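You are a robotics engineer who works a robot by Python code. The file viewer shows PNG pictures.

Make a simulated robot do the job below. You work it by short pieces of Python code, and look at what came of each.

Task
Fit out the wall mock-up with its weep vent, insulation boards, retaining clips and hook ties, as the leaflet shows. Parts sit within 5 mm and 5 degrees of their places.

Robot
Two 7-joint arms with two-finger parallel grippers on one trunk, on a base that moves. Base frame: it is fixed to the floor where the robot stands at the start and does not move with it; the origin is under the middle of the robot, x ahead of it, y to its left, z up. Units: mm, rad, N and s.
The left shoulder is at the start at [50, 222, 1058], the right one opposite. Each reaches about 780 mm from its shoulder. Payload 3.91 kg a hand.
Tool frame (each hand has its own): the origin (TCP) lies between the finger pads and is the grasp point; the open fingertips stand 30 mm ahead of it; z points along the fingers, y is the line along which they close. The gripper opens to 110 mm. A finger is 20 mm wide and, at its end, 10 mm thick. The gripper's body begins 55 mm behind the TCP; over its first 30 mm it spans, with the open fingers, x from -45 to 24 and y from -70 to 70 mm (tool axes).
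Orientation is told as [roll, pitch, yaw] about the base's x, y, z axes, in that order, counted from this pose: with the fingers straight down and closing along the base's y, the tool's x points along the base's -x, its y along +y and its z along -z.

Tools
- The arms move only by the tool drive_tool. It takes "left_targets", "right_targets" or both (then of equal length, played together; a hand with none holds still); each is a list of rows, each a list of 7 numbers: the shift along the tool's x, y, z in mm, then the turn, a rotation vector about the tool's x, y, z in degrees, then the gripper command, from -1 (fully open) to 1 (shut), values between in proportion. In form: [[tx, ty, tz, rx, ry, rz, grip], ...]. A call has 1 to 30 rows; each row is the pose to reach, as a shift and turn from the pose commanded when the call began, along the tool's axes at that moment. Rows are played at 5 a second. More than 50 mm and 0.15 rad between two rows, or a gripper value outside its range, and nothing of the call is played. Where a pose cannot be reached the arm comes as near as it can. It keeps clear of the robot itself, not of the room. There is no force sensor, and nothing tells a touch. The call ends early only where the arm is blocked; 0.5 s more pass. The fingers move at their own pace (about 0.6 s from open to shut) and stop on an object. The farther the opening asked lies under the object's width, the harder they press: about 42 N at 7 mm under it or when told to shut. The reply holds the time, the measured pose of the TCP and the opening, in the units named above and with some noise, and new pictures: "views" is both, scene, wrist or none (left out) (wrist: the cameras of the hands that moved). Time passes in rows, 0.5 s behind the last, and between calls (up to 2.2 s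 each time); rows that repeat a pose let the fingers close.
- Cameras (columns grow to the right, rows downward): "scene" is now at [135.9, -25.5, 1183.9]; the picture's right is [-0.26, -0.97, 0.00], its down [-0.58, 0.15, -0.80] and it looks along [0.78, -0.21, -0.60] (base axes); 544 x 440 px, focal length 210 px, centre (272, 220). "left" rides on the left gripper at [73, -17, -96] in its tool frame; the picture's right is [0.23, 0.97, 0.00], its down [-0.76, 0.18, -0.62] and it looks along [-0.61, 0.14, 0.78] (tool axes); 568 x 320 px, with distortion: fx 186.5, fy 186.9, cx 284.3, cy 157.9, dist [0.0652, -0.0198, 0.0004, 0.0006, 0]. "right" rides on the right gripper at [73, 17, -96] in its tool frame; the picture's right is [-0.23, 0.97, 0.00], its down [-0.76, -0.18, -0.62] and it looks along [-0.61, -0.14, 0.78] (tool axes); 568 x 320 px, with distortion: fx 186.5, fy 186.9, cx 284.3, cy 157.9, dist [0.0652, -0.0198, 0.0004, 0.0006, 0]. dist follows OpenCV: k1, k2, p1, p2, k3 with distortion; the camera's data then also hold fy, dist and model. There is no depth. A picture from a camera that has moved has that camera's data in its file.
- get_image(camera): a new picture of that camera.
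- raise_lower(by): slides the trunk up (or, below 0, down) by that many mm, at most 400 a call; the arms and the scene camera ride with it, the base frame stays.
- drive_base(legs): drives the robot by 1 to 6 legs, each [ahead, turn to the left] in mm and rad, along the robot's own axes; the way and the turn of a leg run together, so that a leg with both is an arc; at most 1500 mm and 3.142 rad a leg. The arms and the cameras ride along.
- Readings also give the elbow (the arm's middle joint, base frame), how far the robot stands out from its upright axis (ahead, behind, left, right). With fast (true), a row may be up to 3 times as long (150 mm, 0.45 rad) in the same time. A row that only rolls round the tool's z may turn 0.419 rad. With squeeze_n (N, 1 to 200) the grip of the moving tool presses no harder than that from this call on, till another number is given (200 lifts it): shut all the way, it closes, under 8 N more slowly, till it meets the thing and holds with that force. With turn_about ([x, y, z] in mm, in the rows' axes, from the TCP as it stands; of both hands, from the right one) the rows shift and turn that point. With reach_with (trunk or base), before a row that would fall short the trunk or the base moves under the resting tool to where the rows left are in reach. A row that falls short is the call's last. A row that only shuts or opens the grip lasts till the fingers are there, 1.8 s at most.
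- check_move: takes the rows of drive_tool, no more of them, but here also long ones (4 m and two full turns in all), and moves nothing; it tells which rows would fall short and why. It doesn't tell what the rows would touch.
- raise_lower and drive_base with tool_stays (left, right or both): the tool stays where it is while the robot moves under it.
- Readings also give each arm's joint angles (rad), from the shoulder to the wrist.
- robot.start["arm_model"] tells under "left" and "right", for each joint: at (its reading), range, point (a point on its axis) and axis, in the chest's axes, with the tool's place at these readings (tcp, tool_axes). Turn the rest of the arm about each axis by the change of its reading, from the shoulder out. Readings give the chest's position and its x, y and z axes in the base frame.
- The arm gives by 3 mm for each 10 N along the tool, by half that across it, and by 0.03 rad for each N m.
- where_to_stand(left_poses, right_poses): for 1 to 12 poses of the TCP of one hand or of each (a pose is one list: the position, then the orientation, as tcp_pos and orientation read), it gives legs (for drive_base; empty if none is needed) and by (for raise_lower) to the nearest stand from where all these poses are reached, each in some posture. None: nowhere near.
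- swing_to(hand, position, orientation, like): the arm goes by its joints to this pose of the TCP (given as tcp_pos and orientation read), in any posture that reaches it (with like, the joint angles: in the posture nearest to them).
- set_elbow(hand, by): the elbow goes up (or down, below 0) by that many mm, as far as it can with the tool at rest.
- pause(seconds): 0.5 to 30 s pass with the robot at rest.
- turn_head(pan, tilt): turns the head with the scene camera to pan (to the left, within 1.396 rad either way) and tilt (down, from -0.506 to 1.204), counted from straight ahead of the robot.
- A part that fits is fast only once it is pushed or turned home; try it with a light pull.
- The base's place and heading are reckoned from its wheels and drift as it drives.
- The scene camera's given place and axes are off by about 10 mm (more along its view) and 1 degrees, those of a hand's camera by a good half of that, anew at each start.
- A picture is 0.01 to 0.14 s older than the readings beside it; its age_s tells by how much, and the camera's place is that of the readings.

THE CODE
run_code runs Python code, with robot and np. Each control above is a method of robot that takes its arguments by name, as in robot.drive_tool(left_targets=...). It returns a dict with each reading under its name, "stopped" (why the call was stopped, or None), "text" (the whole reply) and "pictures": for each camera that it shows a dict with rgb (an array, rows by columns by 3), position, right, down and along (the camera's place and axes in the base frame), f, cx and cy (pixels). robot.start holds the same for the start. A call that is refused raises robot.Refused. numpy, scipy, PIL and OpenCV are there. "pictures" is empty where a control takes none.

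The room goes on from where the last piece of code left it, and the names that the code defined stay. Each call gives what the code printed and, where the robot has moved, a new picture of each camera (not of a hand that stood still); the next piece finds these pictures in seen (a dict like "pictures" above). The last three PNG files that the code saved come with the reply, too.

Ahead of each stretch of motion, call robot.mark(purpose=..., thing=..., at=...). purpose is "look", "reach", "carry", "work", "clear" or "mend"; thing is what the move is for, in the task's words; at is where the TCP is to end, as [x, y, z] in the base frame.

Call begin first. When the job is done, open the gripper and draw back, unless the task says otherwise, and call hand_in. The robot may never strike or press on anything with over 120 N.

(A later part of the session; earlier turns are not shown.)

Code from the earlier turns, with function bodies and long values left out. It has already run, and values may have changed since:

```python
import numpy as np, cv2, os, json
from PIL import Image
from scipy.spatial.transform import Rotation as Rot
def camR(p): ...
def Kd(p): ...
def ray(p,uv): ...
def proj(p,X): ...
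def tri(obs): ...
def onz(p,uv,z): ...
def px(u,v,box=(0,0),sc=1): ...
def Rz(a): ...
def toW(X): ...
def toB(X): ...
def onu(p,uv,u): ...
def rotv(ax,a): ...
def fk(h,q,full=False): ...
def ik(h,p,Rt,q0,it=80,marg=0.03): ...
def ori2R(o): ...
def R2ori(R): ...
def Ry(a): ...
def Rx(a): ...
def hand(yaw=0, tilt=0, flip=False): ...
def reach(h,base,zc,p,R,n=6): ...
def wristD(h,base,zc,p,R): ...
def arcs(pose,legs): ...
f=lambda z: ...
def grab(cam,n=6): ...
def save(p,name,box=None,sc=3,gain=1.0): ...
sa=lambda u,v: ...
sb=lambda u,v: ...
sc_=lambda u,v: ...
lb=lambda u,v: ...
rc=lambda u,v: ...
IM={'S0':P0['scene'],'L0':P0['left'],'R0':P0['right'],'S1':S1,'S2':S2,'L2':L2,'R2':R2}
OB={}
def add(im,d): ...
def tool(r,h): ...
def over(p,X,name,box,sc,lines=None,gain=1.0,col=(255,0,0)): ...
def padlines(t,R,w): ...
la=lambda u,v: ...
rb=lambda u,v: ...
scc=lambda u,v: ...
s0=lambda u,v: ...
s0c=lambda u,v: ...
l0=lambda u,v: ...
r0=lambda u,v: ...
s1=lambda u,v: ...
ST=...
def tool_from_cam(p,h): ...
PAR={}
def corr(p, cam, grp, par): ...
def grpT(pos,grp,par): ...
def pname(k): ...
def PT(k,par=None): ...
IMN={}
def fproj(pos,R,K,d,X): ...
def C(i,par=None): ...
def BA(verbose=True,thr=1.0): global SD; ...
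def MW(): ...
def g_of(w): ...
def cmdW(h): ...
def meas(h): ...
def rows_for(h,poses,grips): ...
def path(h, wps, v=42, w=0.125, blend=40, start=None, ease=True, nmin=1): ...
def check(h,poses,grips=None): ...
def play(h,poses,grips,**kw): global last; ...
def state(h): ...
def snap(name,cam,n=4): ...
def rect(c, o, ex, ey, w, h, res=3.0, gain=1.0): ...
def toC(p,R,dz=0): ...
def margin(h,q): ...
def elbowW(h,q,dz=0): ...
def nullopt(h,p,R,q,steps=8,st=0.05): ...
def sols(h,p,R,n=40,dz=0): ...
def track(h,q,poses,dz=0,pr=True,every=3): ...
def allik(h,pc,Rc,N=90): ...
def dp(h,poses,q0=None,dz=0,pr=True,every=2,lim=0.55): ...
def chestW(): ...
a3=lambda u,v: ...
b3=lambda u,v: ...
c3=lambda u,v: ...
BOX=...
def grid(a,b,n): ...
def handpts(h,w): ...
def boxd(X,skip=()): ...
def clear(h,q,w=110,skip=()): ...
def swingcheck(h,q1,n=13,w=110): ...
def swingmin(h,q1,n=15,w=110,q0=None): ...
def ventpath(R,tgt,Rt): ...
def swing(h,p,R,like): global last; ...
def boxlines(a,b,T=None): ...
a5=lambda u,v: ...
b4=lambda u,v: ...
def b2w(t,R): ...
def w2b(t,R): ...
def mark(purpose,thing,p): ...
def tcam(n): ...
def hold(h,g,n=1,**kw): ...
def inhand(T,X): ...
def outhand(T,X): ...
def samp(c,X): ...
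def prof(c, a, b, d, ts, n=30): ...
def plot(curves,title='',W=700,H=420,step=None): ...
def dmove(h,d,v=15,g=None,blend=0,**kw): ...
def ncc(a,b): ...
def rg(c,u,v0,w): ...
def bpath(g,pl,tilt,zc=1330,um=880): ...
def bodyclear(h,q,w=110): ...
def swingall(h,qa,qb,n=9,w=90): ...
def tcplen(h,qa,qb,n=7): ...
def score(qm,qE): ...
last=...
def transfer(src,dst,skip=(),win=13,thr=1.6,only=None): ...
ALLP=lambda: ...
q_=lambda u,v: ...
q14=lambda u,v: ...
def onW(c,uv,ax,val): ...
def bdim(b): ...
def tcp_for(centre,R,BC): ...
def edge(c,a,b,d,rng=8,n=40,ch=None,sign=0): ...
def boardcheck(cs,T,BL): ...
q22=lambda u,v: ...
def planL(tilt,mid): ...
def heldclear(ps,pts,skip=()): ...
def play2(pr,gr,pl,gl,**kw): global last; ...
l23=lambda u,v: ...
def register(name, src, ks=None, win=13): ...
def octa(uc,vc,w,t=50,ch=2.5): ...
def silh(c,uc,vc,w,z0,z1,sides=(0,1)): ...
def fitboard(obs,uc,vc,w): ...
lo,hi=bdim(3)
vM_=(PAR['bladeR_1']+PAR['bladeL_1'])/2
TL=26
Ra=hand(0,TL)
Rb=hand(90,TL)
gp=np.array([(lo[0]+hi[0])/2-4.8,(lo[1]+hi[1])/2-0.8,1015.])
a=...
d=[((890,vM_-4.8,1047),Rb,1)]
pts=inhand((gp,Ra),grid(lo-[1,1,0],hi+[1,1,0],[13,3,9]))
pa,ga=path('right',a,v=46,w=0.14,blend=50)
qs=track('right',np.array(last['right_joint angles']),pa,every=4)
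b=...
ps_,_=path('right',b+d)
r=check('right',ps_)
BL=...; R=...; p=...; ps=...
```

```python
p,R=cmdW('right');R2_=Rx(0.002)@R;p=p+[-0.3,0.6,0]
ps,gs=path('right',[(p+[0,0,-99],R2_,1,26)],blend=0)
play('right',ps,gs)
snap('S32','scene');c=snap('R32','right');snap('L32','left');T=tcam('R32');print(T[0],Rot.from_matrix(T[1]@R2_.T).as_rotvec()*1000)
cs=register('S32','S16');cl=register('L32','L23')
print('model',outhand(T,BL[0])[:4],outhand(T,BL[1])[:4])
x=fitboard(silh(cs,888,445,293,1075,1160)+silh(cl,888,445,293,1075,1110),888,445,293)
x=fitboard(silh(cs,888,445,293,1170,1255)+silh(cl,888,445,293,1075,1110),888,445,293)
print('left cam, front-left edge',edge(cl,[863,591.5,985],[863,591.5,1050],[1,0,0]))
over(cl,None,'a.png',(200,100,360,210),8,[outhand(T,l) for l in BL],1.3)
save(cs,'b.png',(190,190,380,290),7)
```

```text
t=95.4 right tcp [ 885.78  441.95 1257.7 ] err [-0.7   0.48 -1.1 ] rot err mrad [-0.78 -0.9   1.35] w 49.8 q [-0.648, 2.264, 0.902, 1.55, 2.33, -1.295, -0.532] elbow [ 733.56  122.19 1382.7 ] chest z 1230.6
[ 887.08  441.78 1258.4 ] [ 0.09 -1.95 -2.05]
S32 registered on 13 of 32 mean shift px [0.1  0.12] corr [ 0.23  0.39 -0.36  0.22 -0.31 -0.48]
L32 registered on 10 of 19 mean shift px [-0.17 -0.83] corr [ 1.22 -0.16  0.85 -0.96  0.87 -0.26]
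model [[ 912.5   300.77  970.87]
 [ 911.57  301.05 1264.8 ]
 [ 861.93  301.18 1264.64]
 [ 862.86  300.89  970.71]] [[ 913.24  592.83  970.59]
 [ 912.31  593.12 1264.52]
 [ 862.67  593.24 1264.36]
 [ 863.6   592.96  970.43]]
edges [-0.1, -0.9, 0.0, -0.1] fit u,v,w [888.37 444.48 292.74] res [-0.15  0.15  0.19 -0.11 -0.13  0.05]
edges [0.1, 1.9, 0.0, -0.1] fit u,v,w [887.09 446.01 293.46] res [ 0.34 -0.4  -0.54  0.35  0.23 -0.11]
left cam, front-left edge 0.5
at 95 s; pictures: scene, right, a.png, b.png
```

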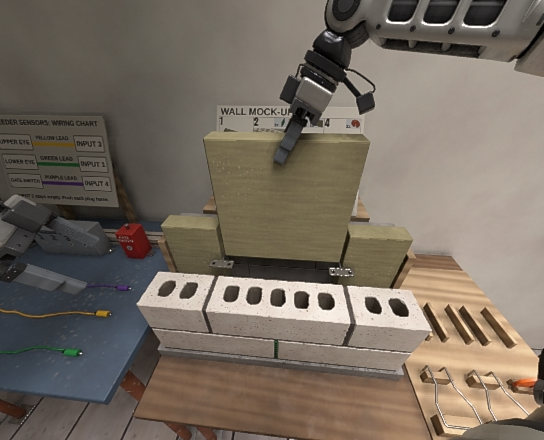

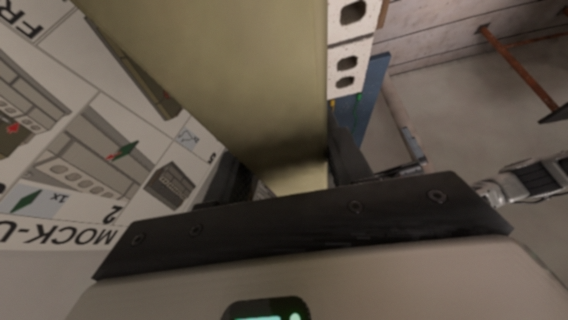

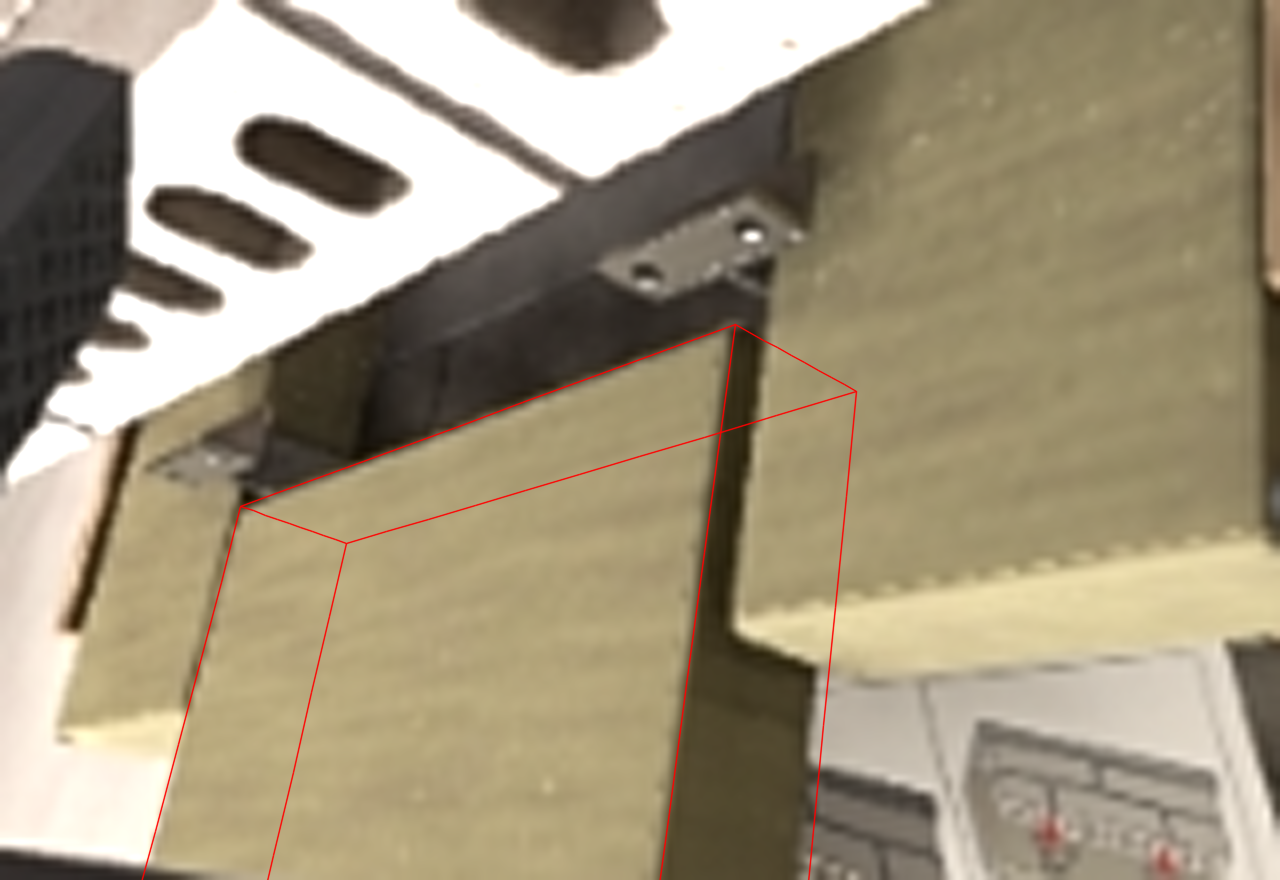

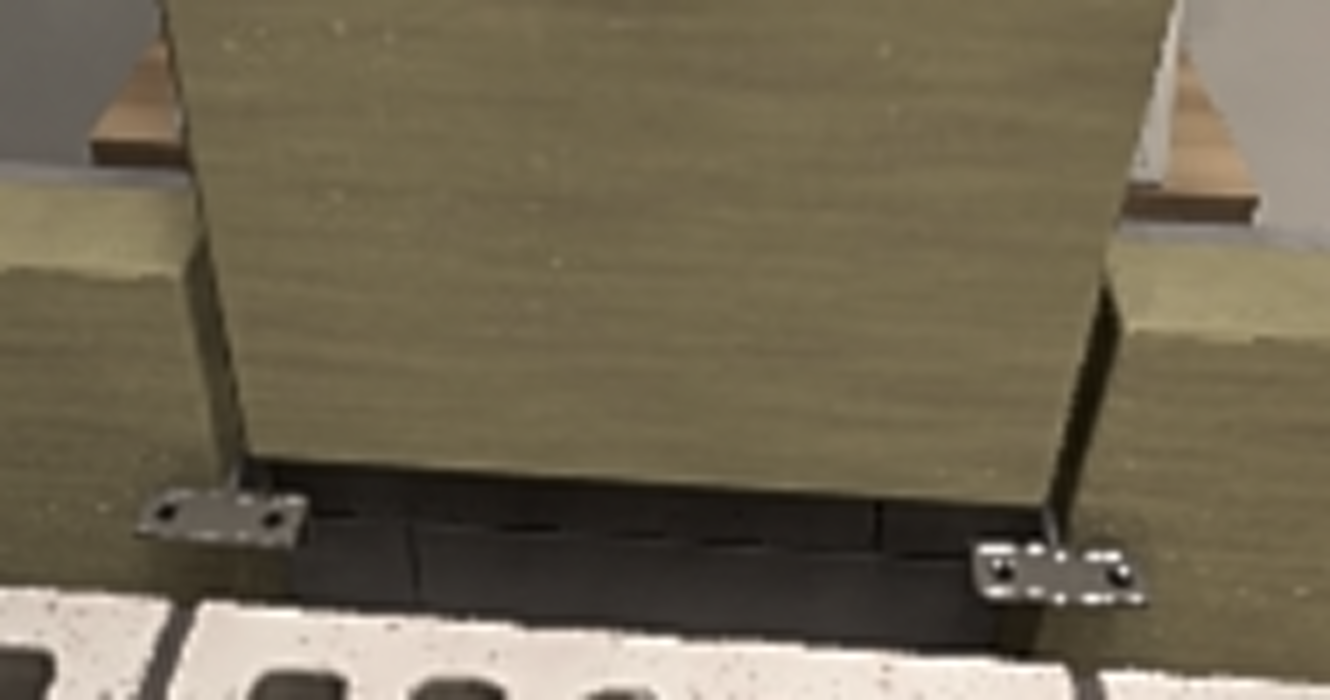

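```python
p,R=cmdW('right');p=p+[0,0.9,0]
ps,gs=path('right',[(p+[0,0,-45],R,1,15),(p+[0.5,0,-170],R,1,34),(p+[2.5,0,-201],R,1,18),(p+[4.0,0,-211],R,1,6)],blend=0)
play('right',ps,gs)
snap('S33','scene');c=snap('R33','right');snap('L33','left');T=tcam('R33');print(T[0],Rot.from_matrix(T[1]@R.T).as_rotvec()*1000)
cs=register('S33','S16');cl=register('L33','L23')
print('model',outhand(T,BL[0])[:4],outhand(T,BL[1])[:4])
BMw=boxlines([866.4,vM_-146.5,761],[916.4,vM_+146.5,1055])
over(cl,None,'a.png',(200,90,380,200),7,BMw,1.3)
over(cs,None,'b.png',(190,190,380,290),7,BMw)
```

```text
t=98.1 right tcp [ 889.79  443.26 1048.4 ] err [-0.69  0.89  0.6 ] rot err mrad [-0.78 -0.9   1.35] w 49.8 q [-0.965, 2.197, 0.709, 1.761, 2.119, -0.775, -0.564] elbow [ 763.43  120.12 1324.3 ] chest z 1231.1
[ 889.91  444.03 1048.47] [-1.97 -1.19  0.33]
S33 registered on 13 of 32 mean shift px [0.14 0.04] corr [ 0.46  0.29 -0.11  0.51  0.68 -0.39]
L33 registered on 10 of 19 mean shift px [-0.13 -0.9 ] corr [ 1.31 -0.15  0.78 -1.57  0.99 -0.23]
model [[ 915.45  302.49  761.2 ]
 [ 914.74  303.38 1055.14]
 [ 865.11  303.39 1055.02]
 [ 865.81  302.5   761.08]] [[ 915.49  594.56  760.32]
 [ 914.79  595.44 1054.26]
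 [ 865.15  595.45 1054.14]
 [ 865.85  594.56  760.2 ]]
at 98 s; pictures: scene, right, a.png, b.png
```

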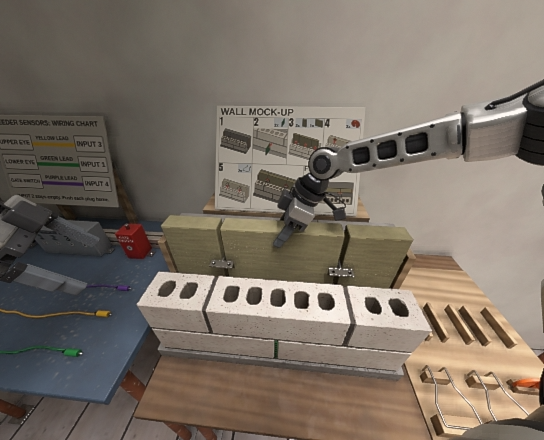

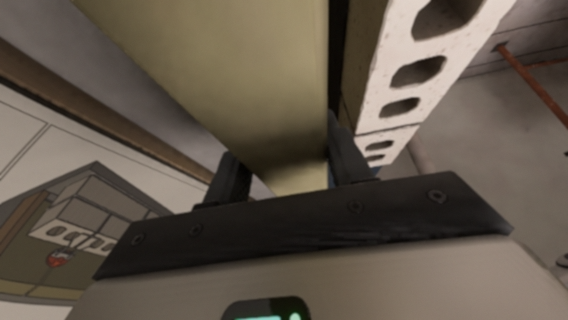

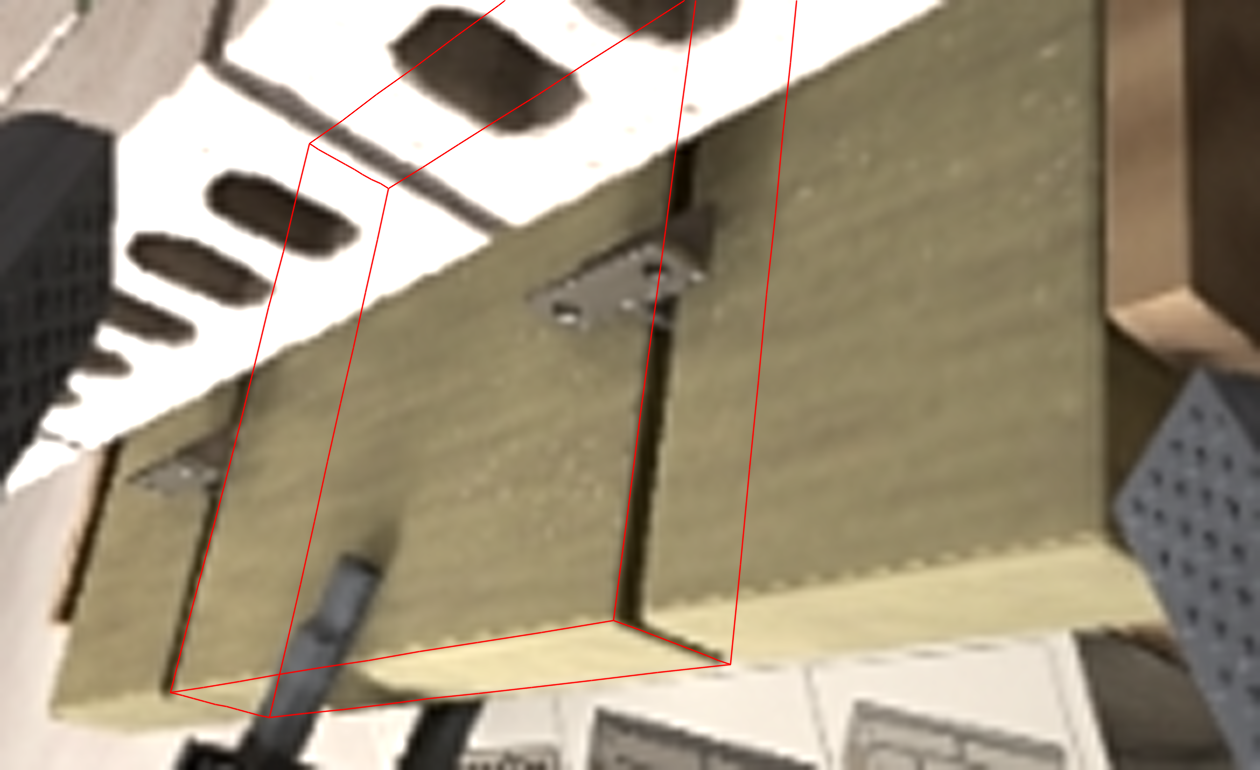

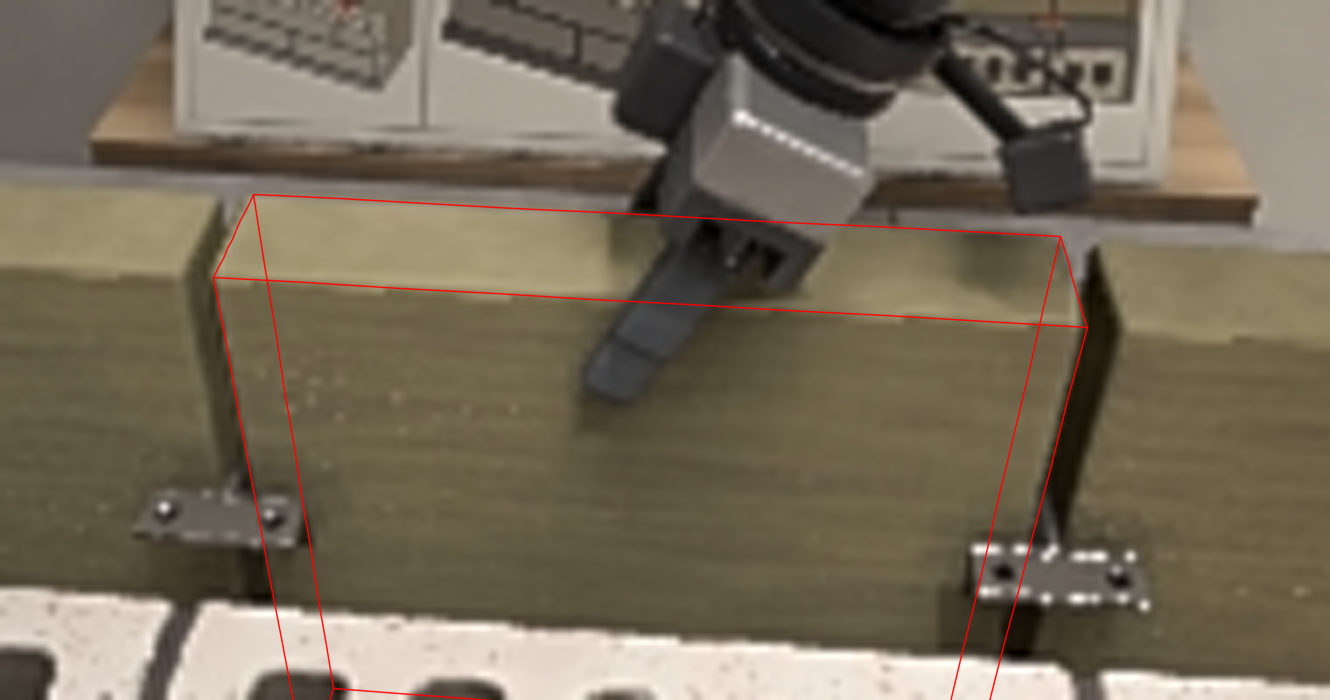

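```python
p,R=cmdW('right');p=p+[0.8,0,-1.0]
mark('clear','wide insulation board',p+[-12,-35,80])
ps=[(p,R)]*3+[(p+d,R) for d in([0,-2,6],[0,-10,25],[-2,-22,52],[-8,-32,74],[-12,-35,80])]
play('right',ps,[1,g_of(66),g_of(72)]+[g_of(76)]*5)
snap('S34','scene');c=snap('R34','right');snap('L34','left')
del BOX['b3'];BOX['bM']=([865,298,761],[917,593,1056])
cs=register('S34','S16');cl=register('L34','L23')
for nm,v0,v1 in(('L',615,730),('Ma',520,585),('Mb',305,360),('R',160,280)):
    print(nm,'head top front edge',edge(cs,[866.4,v0,1055],[866.4,v1,1055],[1,0,0],8),'left cam',edge(cl,[866.4,v0,1055],[866.4,v1,1055],[1,0,0],12))
ey=np.array([-152,0,-263.]);ey/=np.linalg.norm(ey)
o_=np.array([1159,655,1283.])
A1=rect(C('R33'),o_+ey*170+[0,-110,0],[0,-1,0],ey,150,125,6,1.4);A2=rect(C('R34'),o_+ey*170+[0,-110,0],[0,-1,0],ey,150,125,6,1.4)
Image.fromarray(np.hstack([A1,A2])).save('a.png')
Image.fromarray(np.hstack([rect(C('R19'),o_+ey*25+[0,-300,0],[0,-1,0],ey,120,140,6,1.3),rect(C('R22'),o_+ey*165+[0,-290,0],[0,-1,0],ey,120,140,6,1.3)])).save('b.png')
save(c,'c.png',(100,0,450,220),4,1.3)
```

```text
t=100.3 right tcp [ 878.88  408.07 1125.9 ] err [-0.4  0.7 -0.9] rot err mrad [ 2.22 -0.89  2.35] w 75.6 q [-0.721, 2.061, 0.712, 1.833, 2.14, -1.012, -0.55] elbow [ 731.36   76.21 1334.4 ] chest z 1231.1
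S34 registered on 13 of 32 mean shift px [0.08 0.1 ] corr [ 0.13  0.61 -0.31  0.04 -0.3  -1.11]
L34 registered on 11 of 19 mean shift px [-0.17 -0.79] corr [ 1.23 -0.2   0.64 -1.32  0.94  0.04]
L head top front edge -0.3 left cam -1.1
Ma head top front edge 0.5 left cam -0.6
Mb head top front edge 0.6 left cam -3.2
R head top front edge -0.7 left cam -2.5
at 100 s; pictures: scene, right, a.png, b.png, c.png
```

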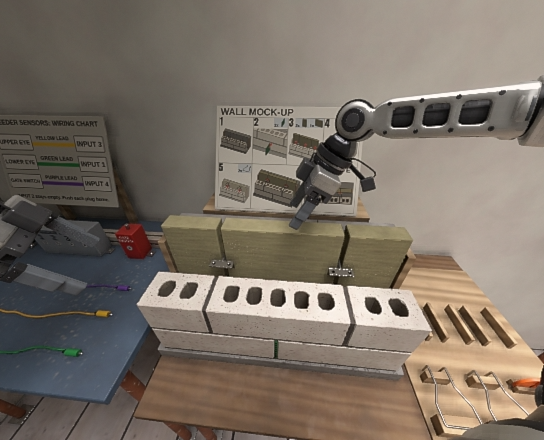

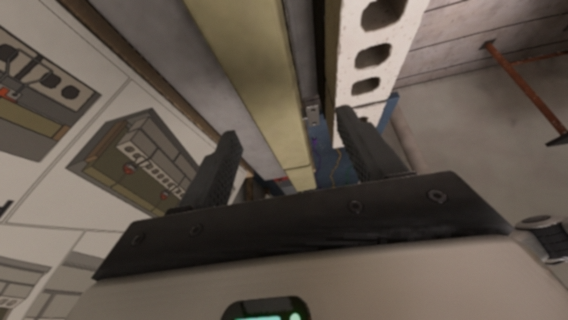

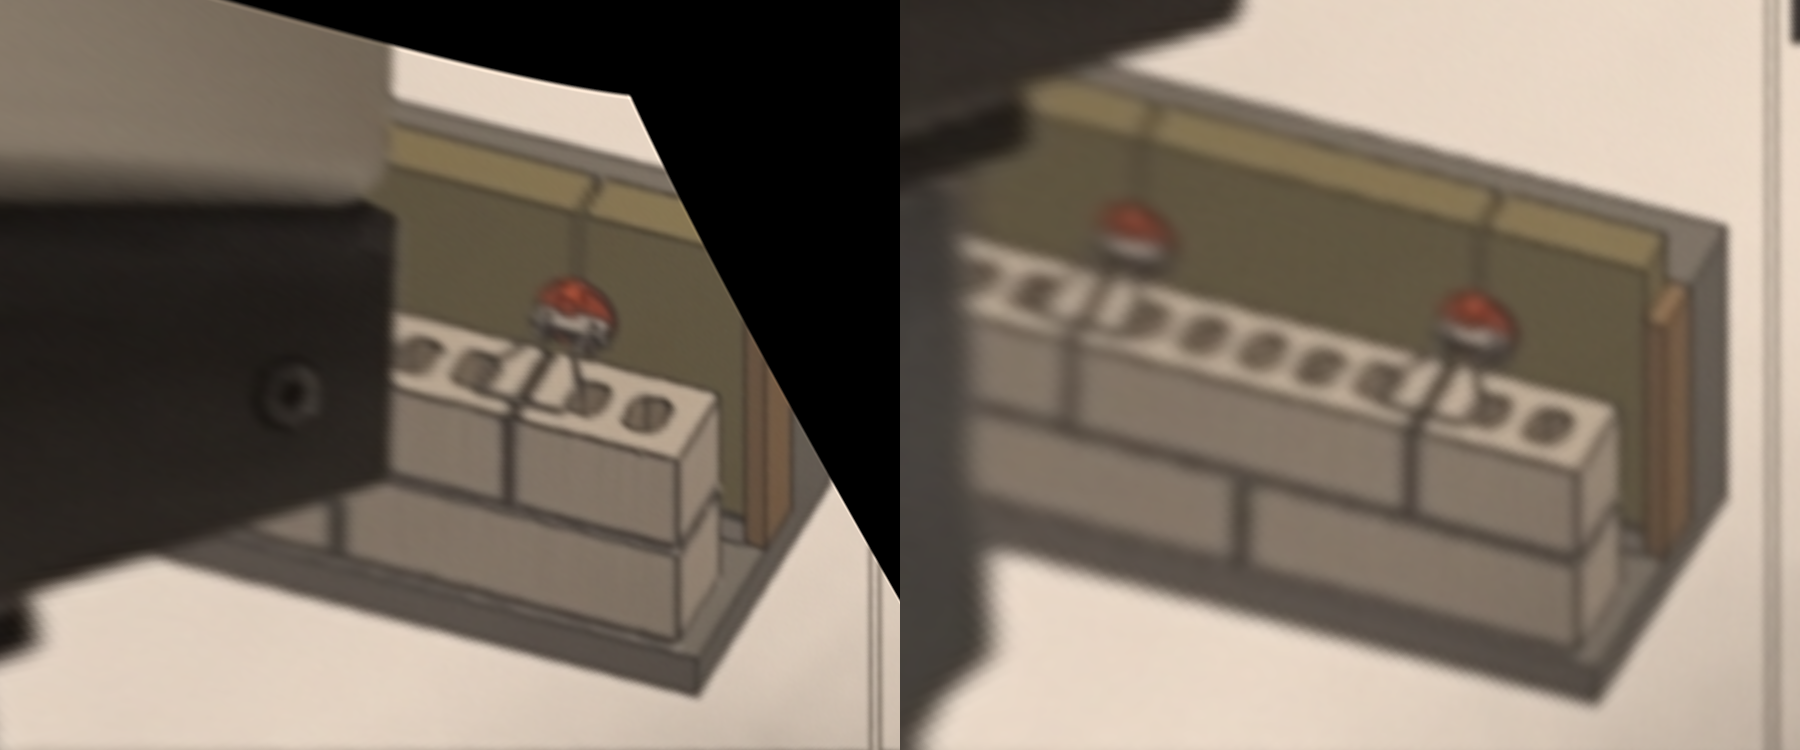

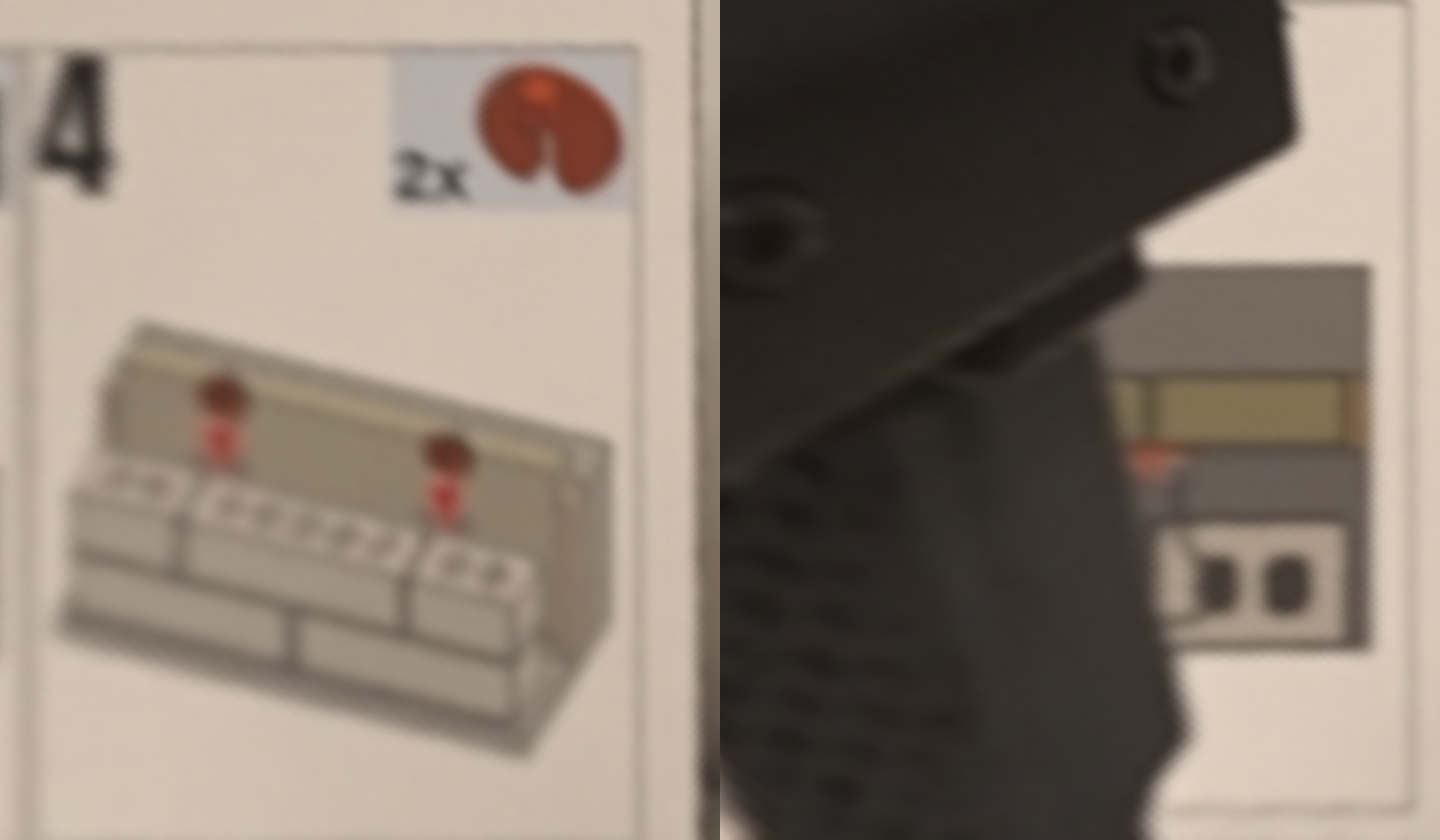

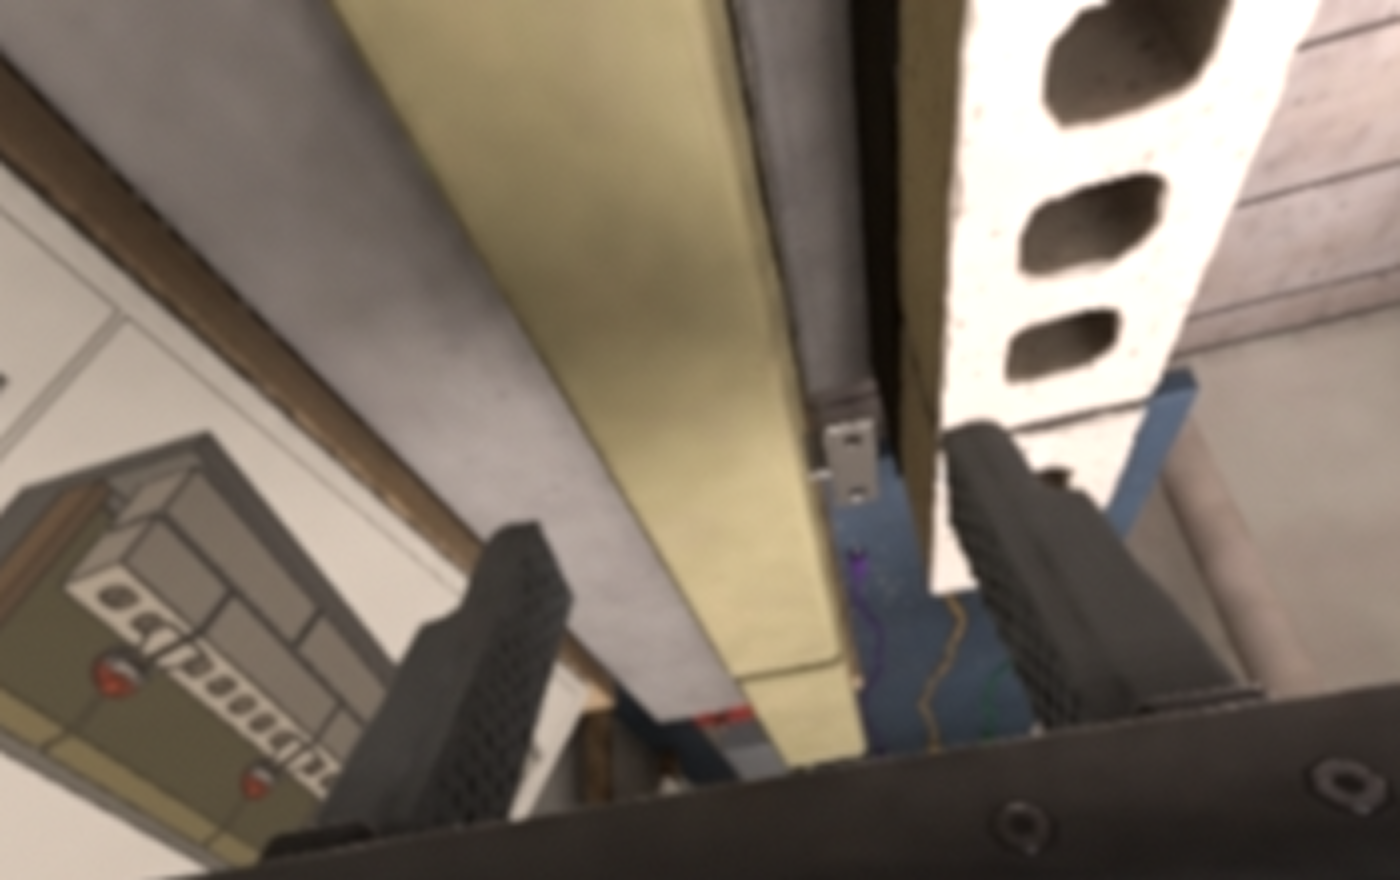

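```python
def crop(n,box,sc,gain=1.2): return over(IM[n] if isinstance(n,str) else n,None,None,box,sc,None,gain)
def montage(items,name,cols=2):
    ims=[crop(*it) for it in items];H=max(i.shape[0] for i in ims);W=max(i.shape[1] for i in ims)
    out=np.zeros((H*int(np.ceil(len(ims)/cols)),W*cols,3),np.uint8)
    for k,i in enumerate(ims): out[(k//cols)*H:(k//cols)*H+i.shape[0],(k%cols)*W:(k%cols)*W+i.shape[1]]=i
    Image.fromarray(out).save(name)
montage([('L16',(165,50,220,105),12),('L23',(265,105,320,160),12),('R15',(450,15,540,95),8),('R2',(245,45,300,100),12)],'a.png')
montage([('R5',(305,0,405,130),7,1.0),('R6',(315,0,455,160),5,1.0)],'b.png')
montage([('L0',(45,35,125,115),9,1.0),('S3',(455,325,535,405),9,1.0)],'c.png')
```

```text
at 100 s; pictures: a.png, b.png, c.png
```

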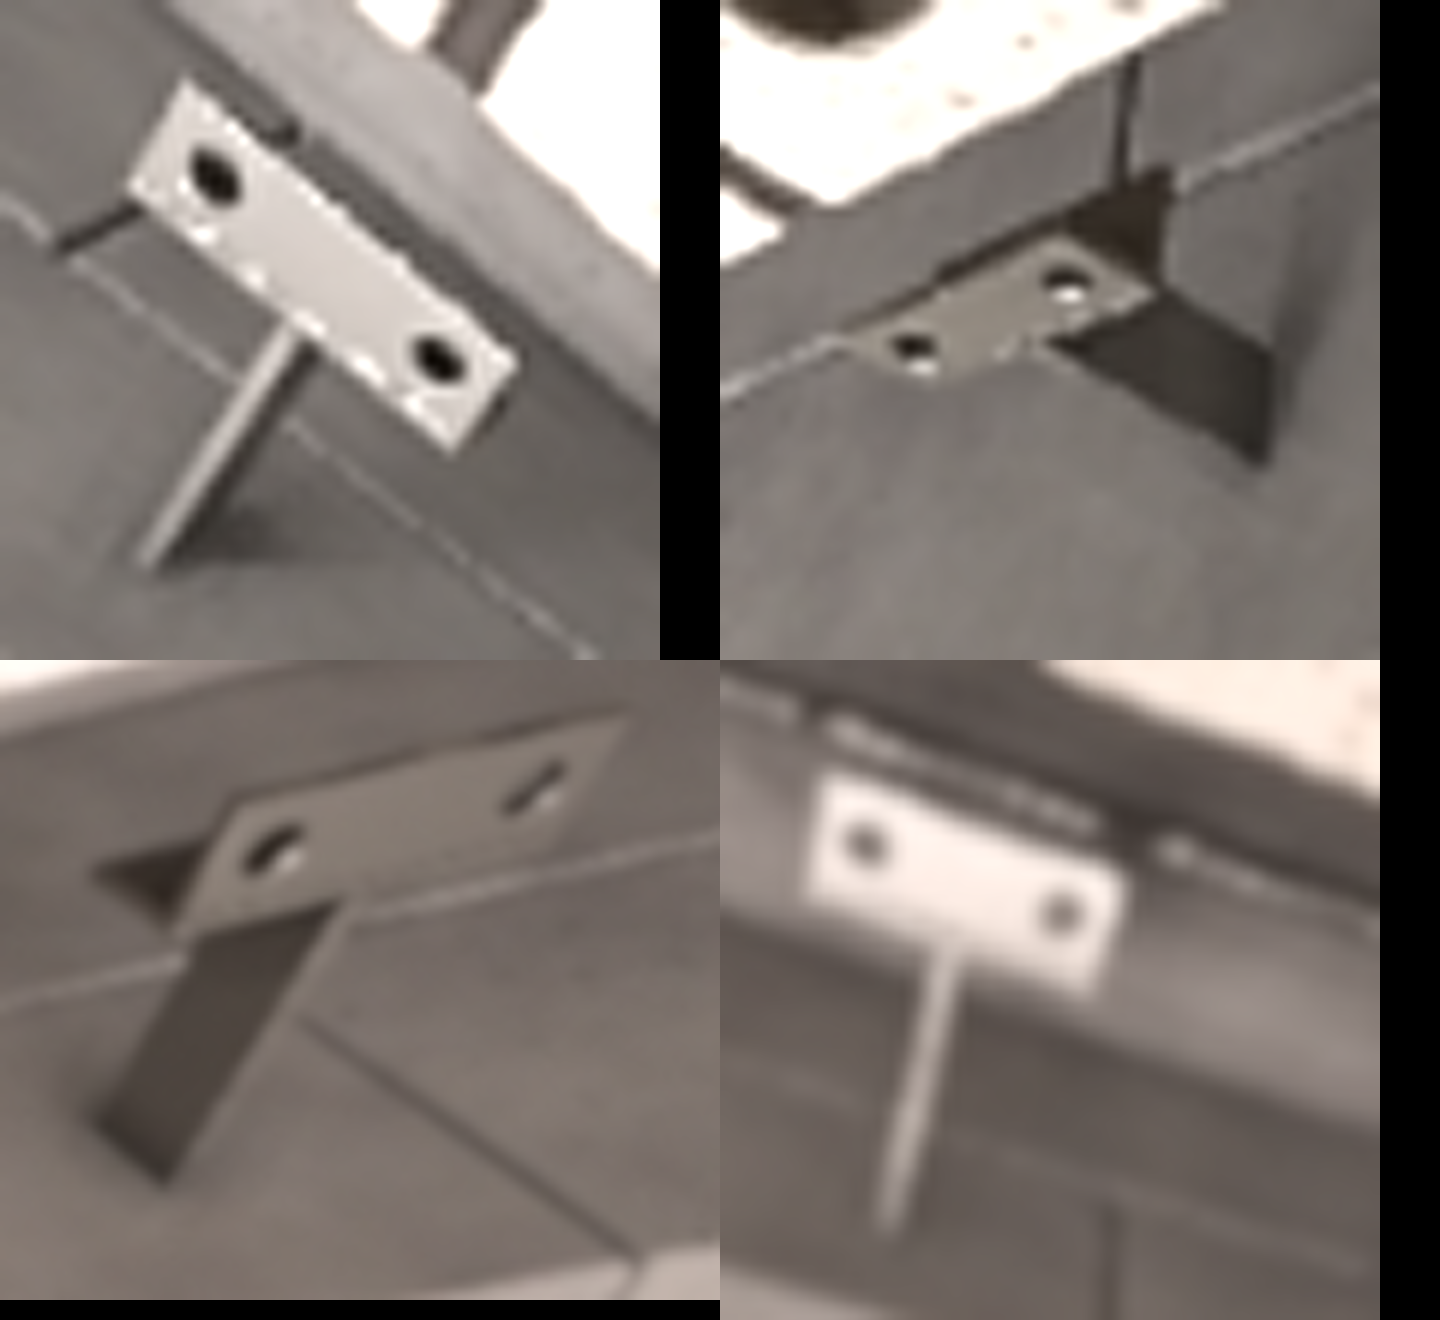

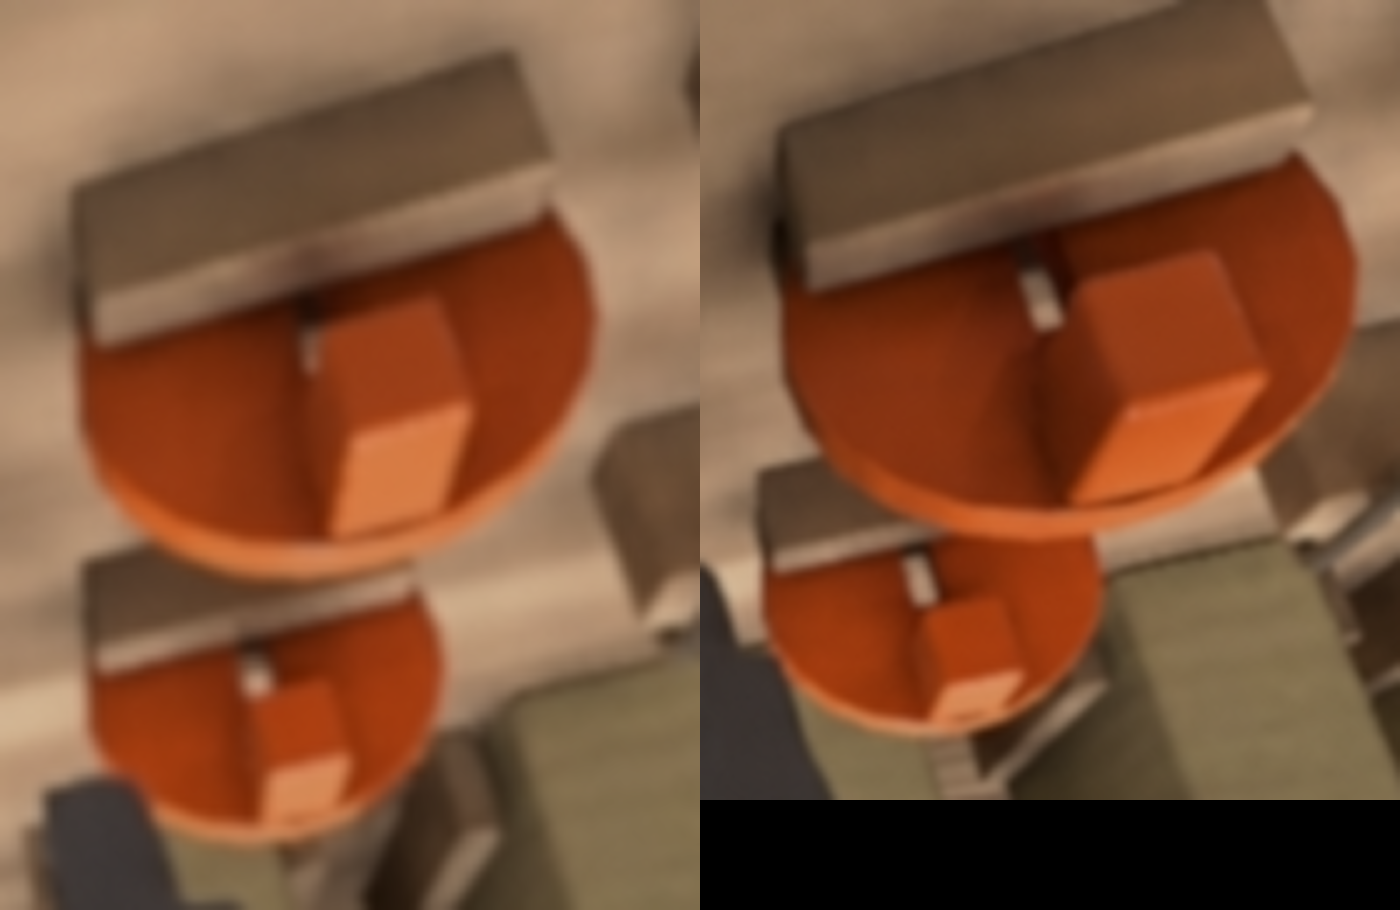

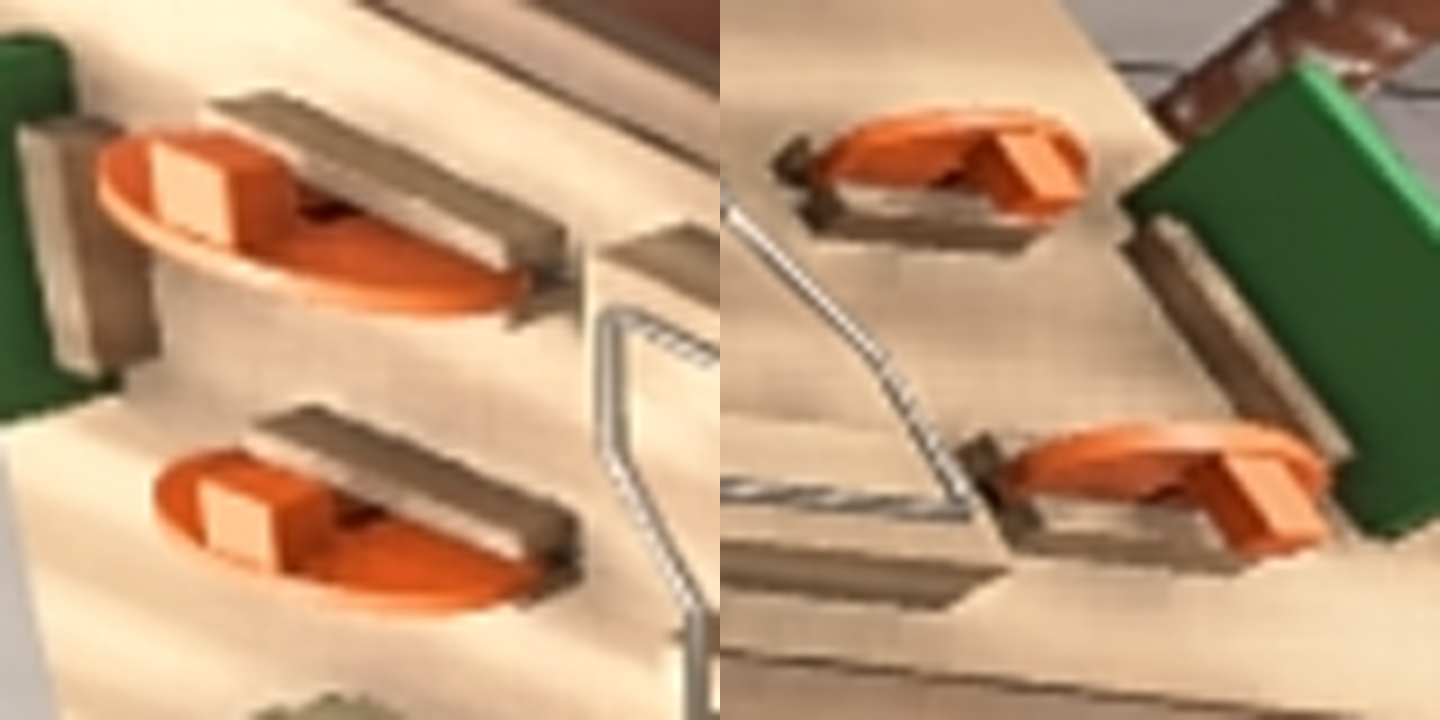

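```python
m1=lambda u,v:px(u,v,(165,50),12);m2=lambda u,v:px(u-720,v,(265,105),12);m3=lambda u,v:px(u,v-660,(450,15),8);m4=lambda u,v:px(u-720,v-660,(245,45),12)
add('L16',{'pLFR':m1(186,74),'pLBR':m1(126,188),'pLFL':m1(520,362),'pLBL':m1(453,457),'hL2':m1(215,177),'hL1':m1(438,358),'bladeL':m1(146,570),'blFL':m1(296,320)})
add('L23',{'pLFR':m2(838,346),'pLBR':m2(912,382),'pLFL':m2(1057,232),'pLBL':m2(1162,289),'hL2':m2(917,353),'hL1':m2(1068,286),'bladeL':m2(1268,472),'blFL':m2(1040,346),'blLlow':m2(1274,352),'flLlow':m2(1174,166)})
add('R15',{'pRFR':m3(236,803),'pRBR':m3(170,942),'pRFL':m3(634,710),'pRBL':m3(555,858),'hR2':m3(277,852),'hR1':m3(537,790),'bladeR':m3(174,1187),'blFR':m3(345,903),'blRlow':m3(88,1120)})
add('R2',{'pRFR':m4(820,768),'pRBR':m4(803,896),'pRFL':m4(1133,872),'pRBL':m4(1090,998),'hR2':m4(866,847),'hR1':m4(1062,914),'bladeR':m4(888,1238),'blFR':m4(945,948)})
for s_ in'LR':
    ST.update({f'p{s_}FR':('uPF',f'vP{s_}R','zH'),f'p{s_}BR':('uPB',f'vP{s_}R','zH'),f'p{s_}FL':('uPF',f'vP{s_}L','zH'),f'p{s_}BL':('uPB',f'vP{s_}L','zH'),f'blF{s_}':('uPB',f'blade{s_}_1','zBl')})
r5=lambda u,v:px(u,v,(305,0),7);r6=lambda u,v:px(u-700,v,(315,0),5);l0c=lambda u,v:px(u,v,(45,35),9);s3c=lambda u,v:px(u-720,v,(455,325),9)
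add('R5',{'c1FDR':r5(320,326),'c1FDL':r5(438,293),'c1FTR':r5(350,438),'c1FTL':r5(474,402),'c1BTR':r5(330,541),'c1BTL':r5(445,512),'c2FDR':r5(251,703),'c2FDL':r5(334,681),'c2FTR':r5(266,770),'c2FTL':r5(351,750),'c2BTR':r5(260,826),'c2BTL':r5(336,809)})
add('R6',{'c1FDR':r6(1073,283),'c1FDL':r6(1216,247),'c1FTR':r6(1126,410),'c1FTL':r6(1270,371),'c1BTR':r6(1068,507),'c1BTL':r6(1196,479),'c2FDR':r6(926,611),'c2FDL':r6(1002,593),'c2FTR':r6(946,686),'c2FTL':r6(1023,668),'c2BTR':r6(928,724),'c2BTL':r6(998,710)})
add('L0',{'c1FTR':l0c(152,140),'c1FTL':l0c(226,174),'c1BTR':l0c(158,222),'c1BTL':l0c(234,252),'c1FDL':l0c(287,166),'c2FTR':l0c(197,480),'c2FTL':l0c(268,506),'c2BTR':l0c(206,547),'c2BTL':l0c(276,574),'c2FDL':l0c(328,488)})
add('S3',{'c1BTL':s3c(1220,451),'c1BTR':s3c(1284,455),'c1FTL':s3c(1272,536),'c1FTR':s3c(1332,538),'c1FDL':s3c(1238,557),'c2BTL':s3c(993,131),'c2BTR':s3c(1044,134),'c2FTL':s3c(1032,196),'c2FTR':s3c(1087,198),'c2FDL':s3c(1008,217)})
for n in'12':
    for fb in'FB':
        for td in'TD':
            for lr in'LR': ST[f'c{n}{fb}{td}{lr}']=(f'uc{n}{fb}',f'vc{n}{lr}',f'zc{td}')
for k in('clip1','clip2'): OB.pop(k,None)
a6=lambda u,v:px(u,v,(200,0),5)
add('R6',{'ventTF':a6(424,793),'ventTB':a6(497,900),'ventBF':a6(353,290),'trayFR':a6(28,64)});IMN['R6']=(0.7,1.5)
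BA()
c=C('R6');c5=C('R5')
print('blade low',onW(C('L23'),m2(1274,352),0,PAR['uL']),onW(C('R15'),m3(88,1120),0,PAR['uL']),'flange low',onW(C('L23'),m2(1174,166),0,PAR['uPB']))
uD=PAR['uc1B']
Image.fromarray(np.hstack([rect(cc,[uD,-120,805],[0,-1,0],[0,0,-1],90,85,8,1.2) for cc in(c5,c)])).save('a.png')
```

```text
rms 0.47
[('S0', 'vjTR', [-1.2, 0.1]), ('S0', 'vjBL', [1.1, 0.0]), ('R0', 'tabFR', [-0.0, 1.3]), ('S2', 'leafj2', [-0.3, -1.1]), ('S2', 'b3BR', [1.4, 0.3]), ('L2', 'jLB1', [-1.0, 0.6]), ('R2', 'leafjD', [0.5, -1.0]), ('S3', 'b3BR', [1.1, 0.2]), ('R3', 'bladeR', [-0.5, 1.6]), ('R3', 'stopRFo', [1.0, 0.8]), ('R5', 'c1BTL', [-1.0, -0.2]), ('R5', 'c2FTR', [0.7, 0.9]), ('R5', 'c2FTL', [0.1, 1.1]), ('R6', 'c1FDR', [1.2, 0.0]), ('R6', 'c1BTL', [-1.7, -0.5]), ('R6', 'c2FTL', [0.6, 1.2]), ('R14', 'jLF1', [1.3, -0.0]), ('R14', 'vjBL', [-1.5, 0.1]), ('R15', 'pRBL', [-1.2, -0.6]), ('R15', 'blFR', [1.0, -1.2]), ('S16', 'leafj2', [-0.2, -1.3]), ('S16', 'b2BL', [-1.1, 0.0]), ('L16', 'jLB1', [-1.0, 0.5]), ('L23', 'jLF2', [-0.2, 1.1]), ('L23', 'vjBL', [1.5, -1.4]), ('L23', 'leafj2', [-1.8, 2.6]), ('L23', 'pLBR', [1.6, 1.0]), ('L2', '(10, -55, 30)', [0.5, -0.9]), ('L2', '(10, 55, 30)', [-2.0, -1.6]), ('L2', '(-10, 55, 30)', [-2.5, -0.1]), ('R2', '(10, -55, 30)', [0.4, -1.6]), ('R2', '(-10, -55, 30)', [1.5, -0.2]), ('R2', '(10, 55, 30)', [-0.3, -1.5]), ('R2', '(-10, 55, 30)', [1.0, 1.2]), ('S2', '(-10, -55, 30)', [-0.4, -1.0]), ('S2', '(10, 55, 30)', [0.6, -1.0])]
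scene_t0=3.2(0.7) scene_r0=3.4(1.3) scene_t1=-7.7(0.8) scene_r1=0.7(1.3) scene_t2=-1.8(0.7) scene_r2=-2.4(0.9) left_t0=-7.6(0.5) left_r0=-20.4(1.6) left_t1=-1.3(0.5) left_r1=8.0(2.0) left_t2=6.7(0.7) left_r2=10.2(1.4) right_t0=-0.8(0.4) right_r0=-7.3(1.4) right_t1=2.9(0.5) right_r1=-1.9(1.1) right_t2=0.2(0.6) right_r2=-5.2(1.0) g0_a=18.9(1.8) g0_x=4.9(1.1) g0_y=0.7(1.6) g2_a=0.3(1.2) g2_x=0.3(0.8) g2_y=0.4(1.1) g3_a=1.6(1.2) g3_x=0.4(0.8) g3_y=-1.1(1.1) th=29.2(1.4) uF=714.0(0.9) vL=744.2(1.3) zT=959.9(0.6) uB=804.1(0.9) vR=145.5(1.3) vjL1=600.7(1.3) vjL2=591.8(1.3) vjR1=297.4(1.3) vjR2=287.2(1.3) uH=844.2(0.9) hL1_1=616.5(1.3) zH=959.7(0.7) hL2_1=576.4(1.3) hR1_1=313.3(1.3) hR2_1=273.2(1.3) uL=916.2(0.9) bladeL_1=596.7(1.3) zBl=958.5(0.8) bladeR_1=293.1(1.3) uLB=995.9(1.0) vSLo=761.8(1.3) zL=1006.7(0.7) vSRo=127.3(1.3) vlj=344.4(1.3) zLj=885.0(1.0) uS=859.6(0.9) vSLi=745.0(1.3) zS=1006.2(0.6) vSRi=145.1(1.3) vV1=449.1(1.3) zVT=858.9(0.6) vV2=439.9(1.3) zVB=768.0(0.8) leafj2_1=545.0(1.4) uTr=600.1(1.1) trayFR_1=-269.5(1.5) zTr=722.8(1.1) trayFL_1=97.6(1.5) tabFR_0=584.5(1.6) tabFR_1=-273.1(1.9) tabFR_2=714.7(1.9) ventTF_0=637.5(1.1) vVent=-239.6(1.4) zVent=811.9(0.7) ventTB_0=726.8(1.2) ub1F=800.3(0.9) vb1L=68.9(1.3) zb=1022.9(0.5) vb1R=21.6(1.3) ub1B=939.0(1.0) ub2F=800.4(0.9) vb2L=-41.4(1.3) vb2R=-88.7(1.4) ub2B=939.8(1.0) ub3F=800.7(0.9) vb3L=-151.1(1.4) vb3R=-198.2(1.4) ub3B=1092.2(1.2) ventBF_2=730.1(0.9) tabBR_0=1192.6(9.7) tabBR_1=-272.1(2.1) tabBR_2=713.6(4.0) uPF=833.8(1.0) vPLR=566.7(1.3) uPB=857.0(1.0) vPLL=626.4(1.3) vPRR=262.4(1.3) vPRL=322.8(1.4) uc1F=615.3(1.0) vc1R=-171.4(1.3) zcD=772.9(0.7) vc1L=-157.8(1.3) zcT=789.1(0.6) uc1B=632.9(1.0) uc2F=694.9(1.1) vc2R=-171.6(1.3) vc2L=-157.9(1.3) uc2B=713.3(1.1)
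blade low [916.2  597.46 933.  ] [916.2  292.57 930.77] flange low [857.   625.29 932.87]
at 100 s; pictures: a.png
```

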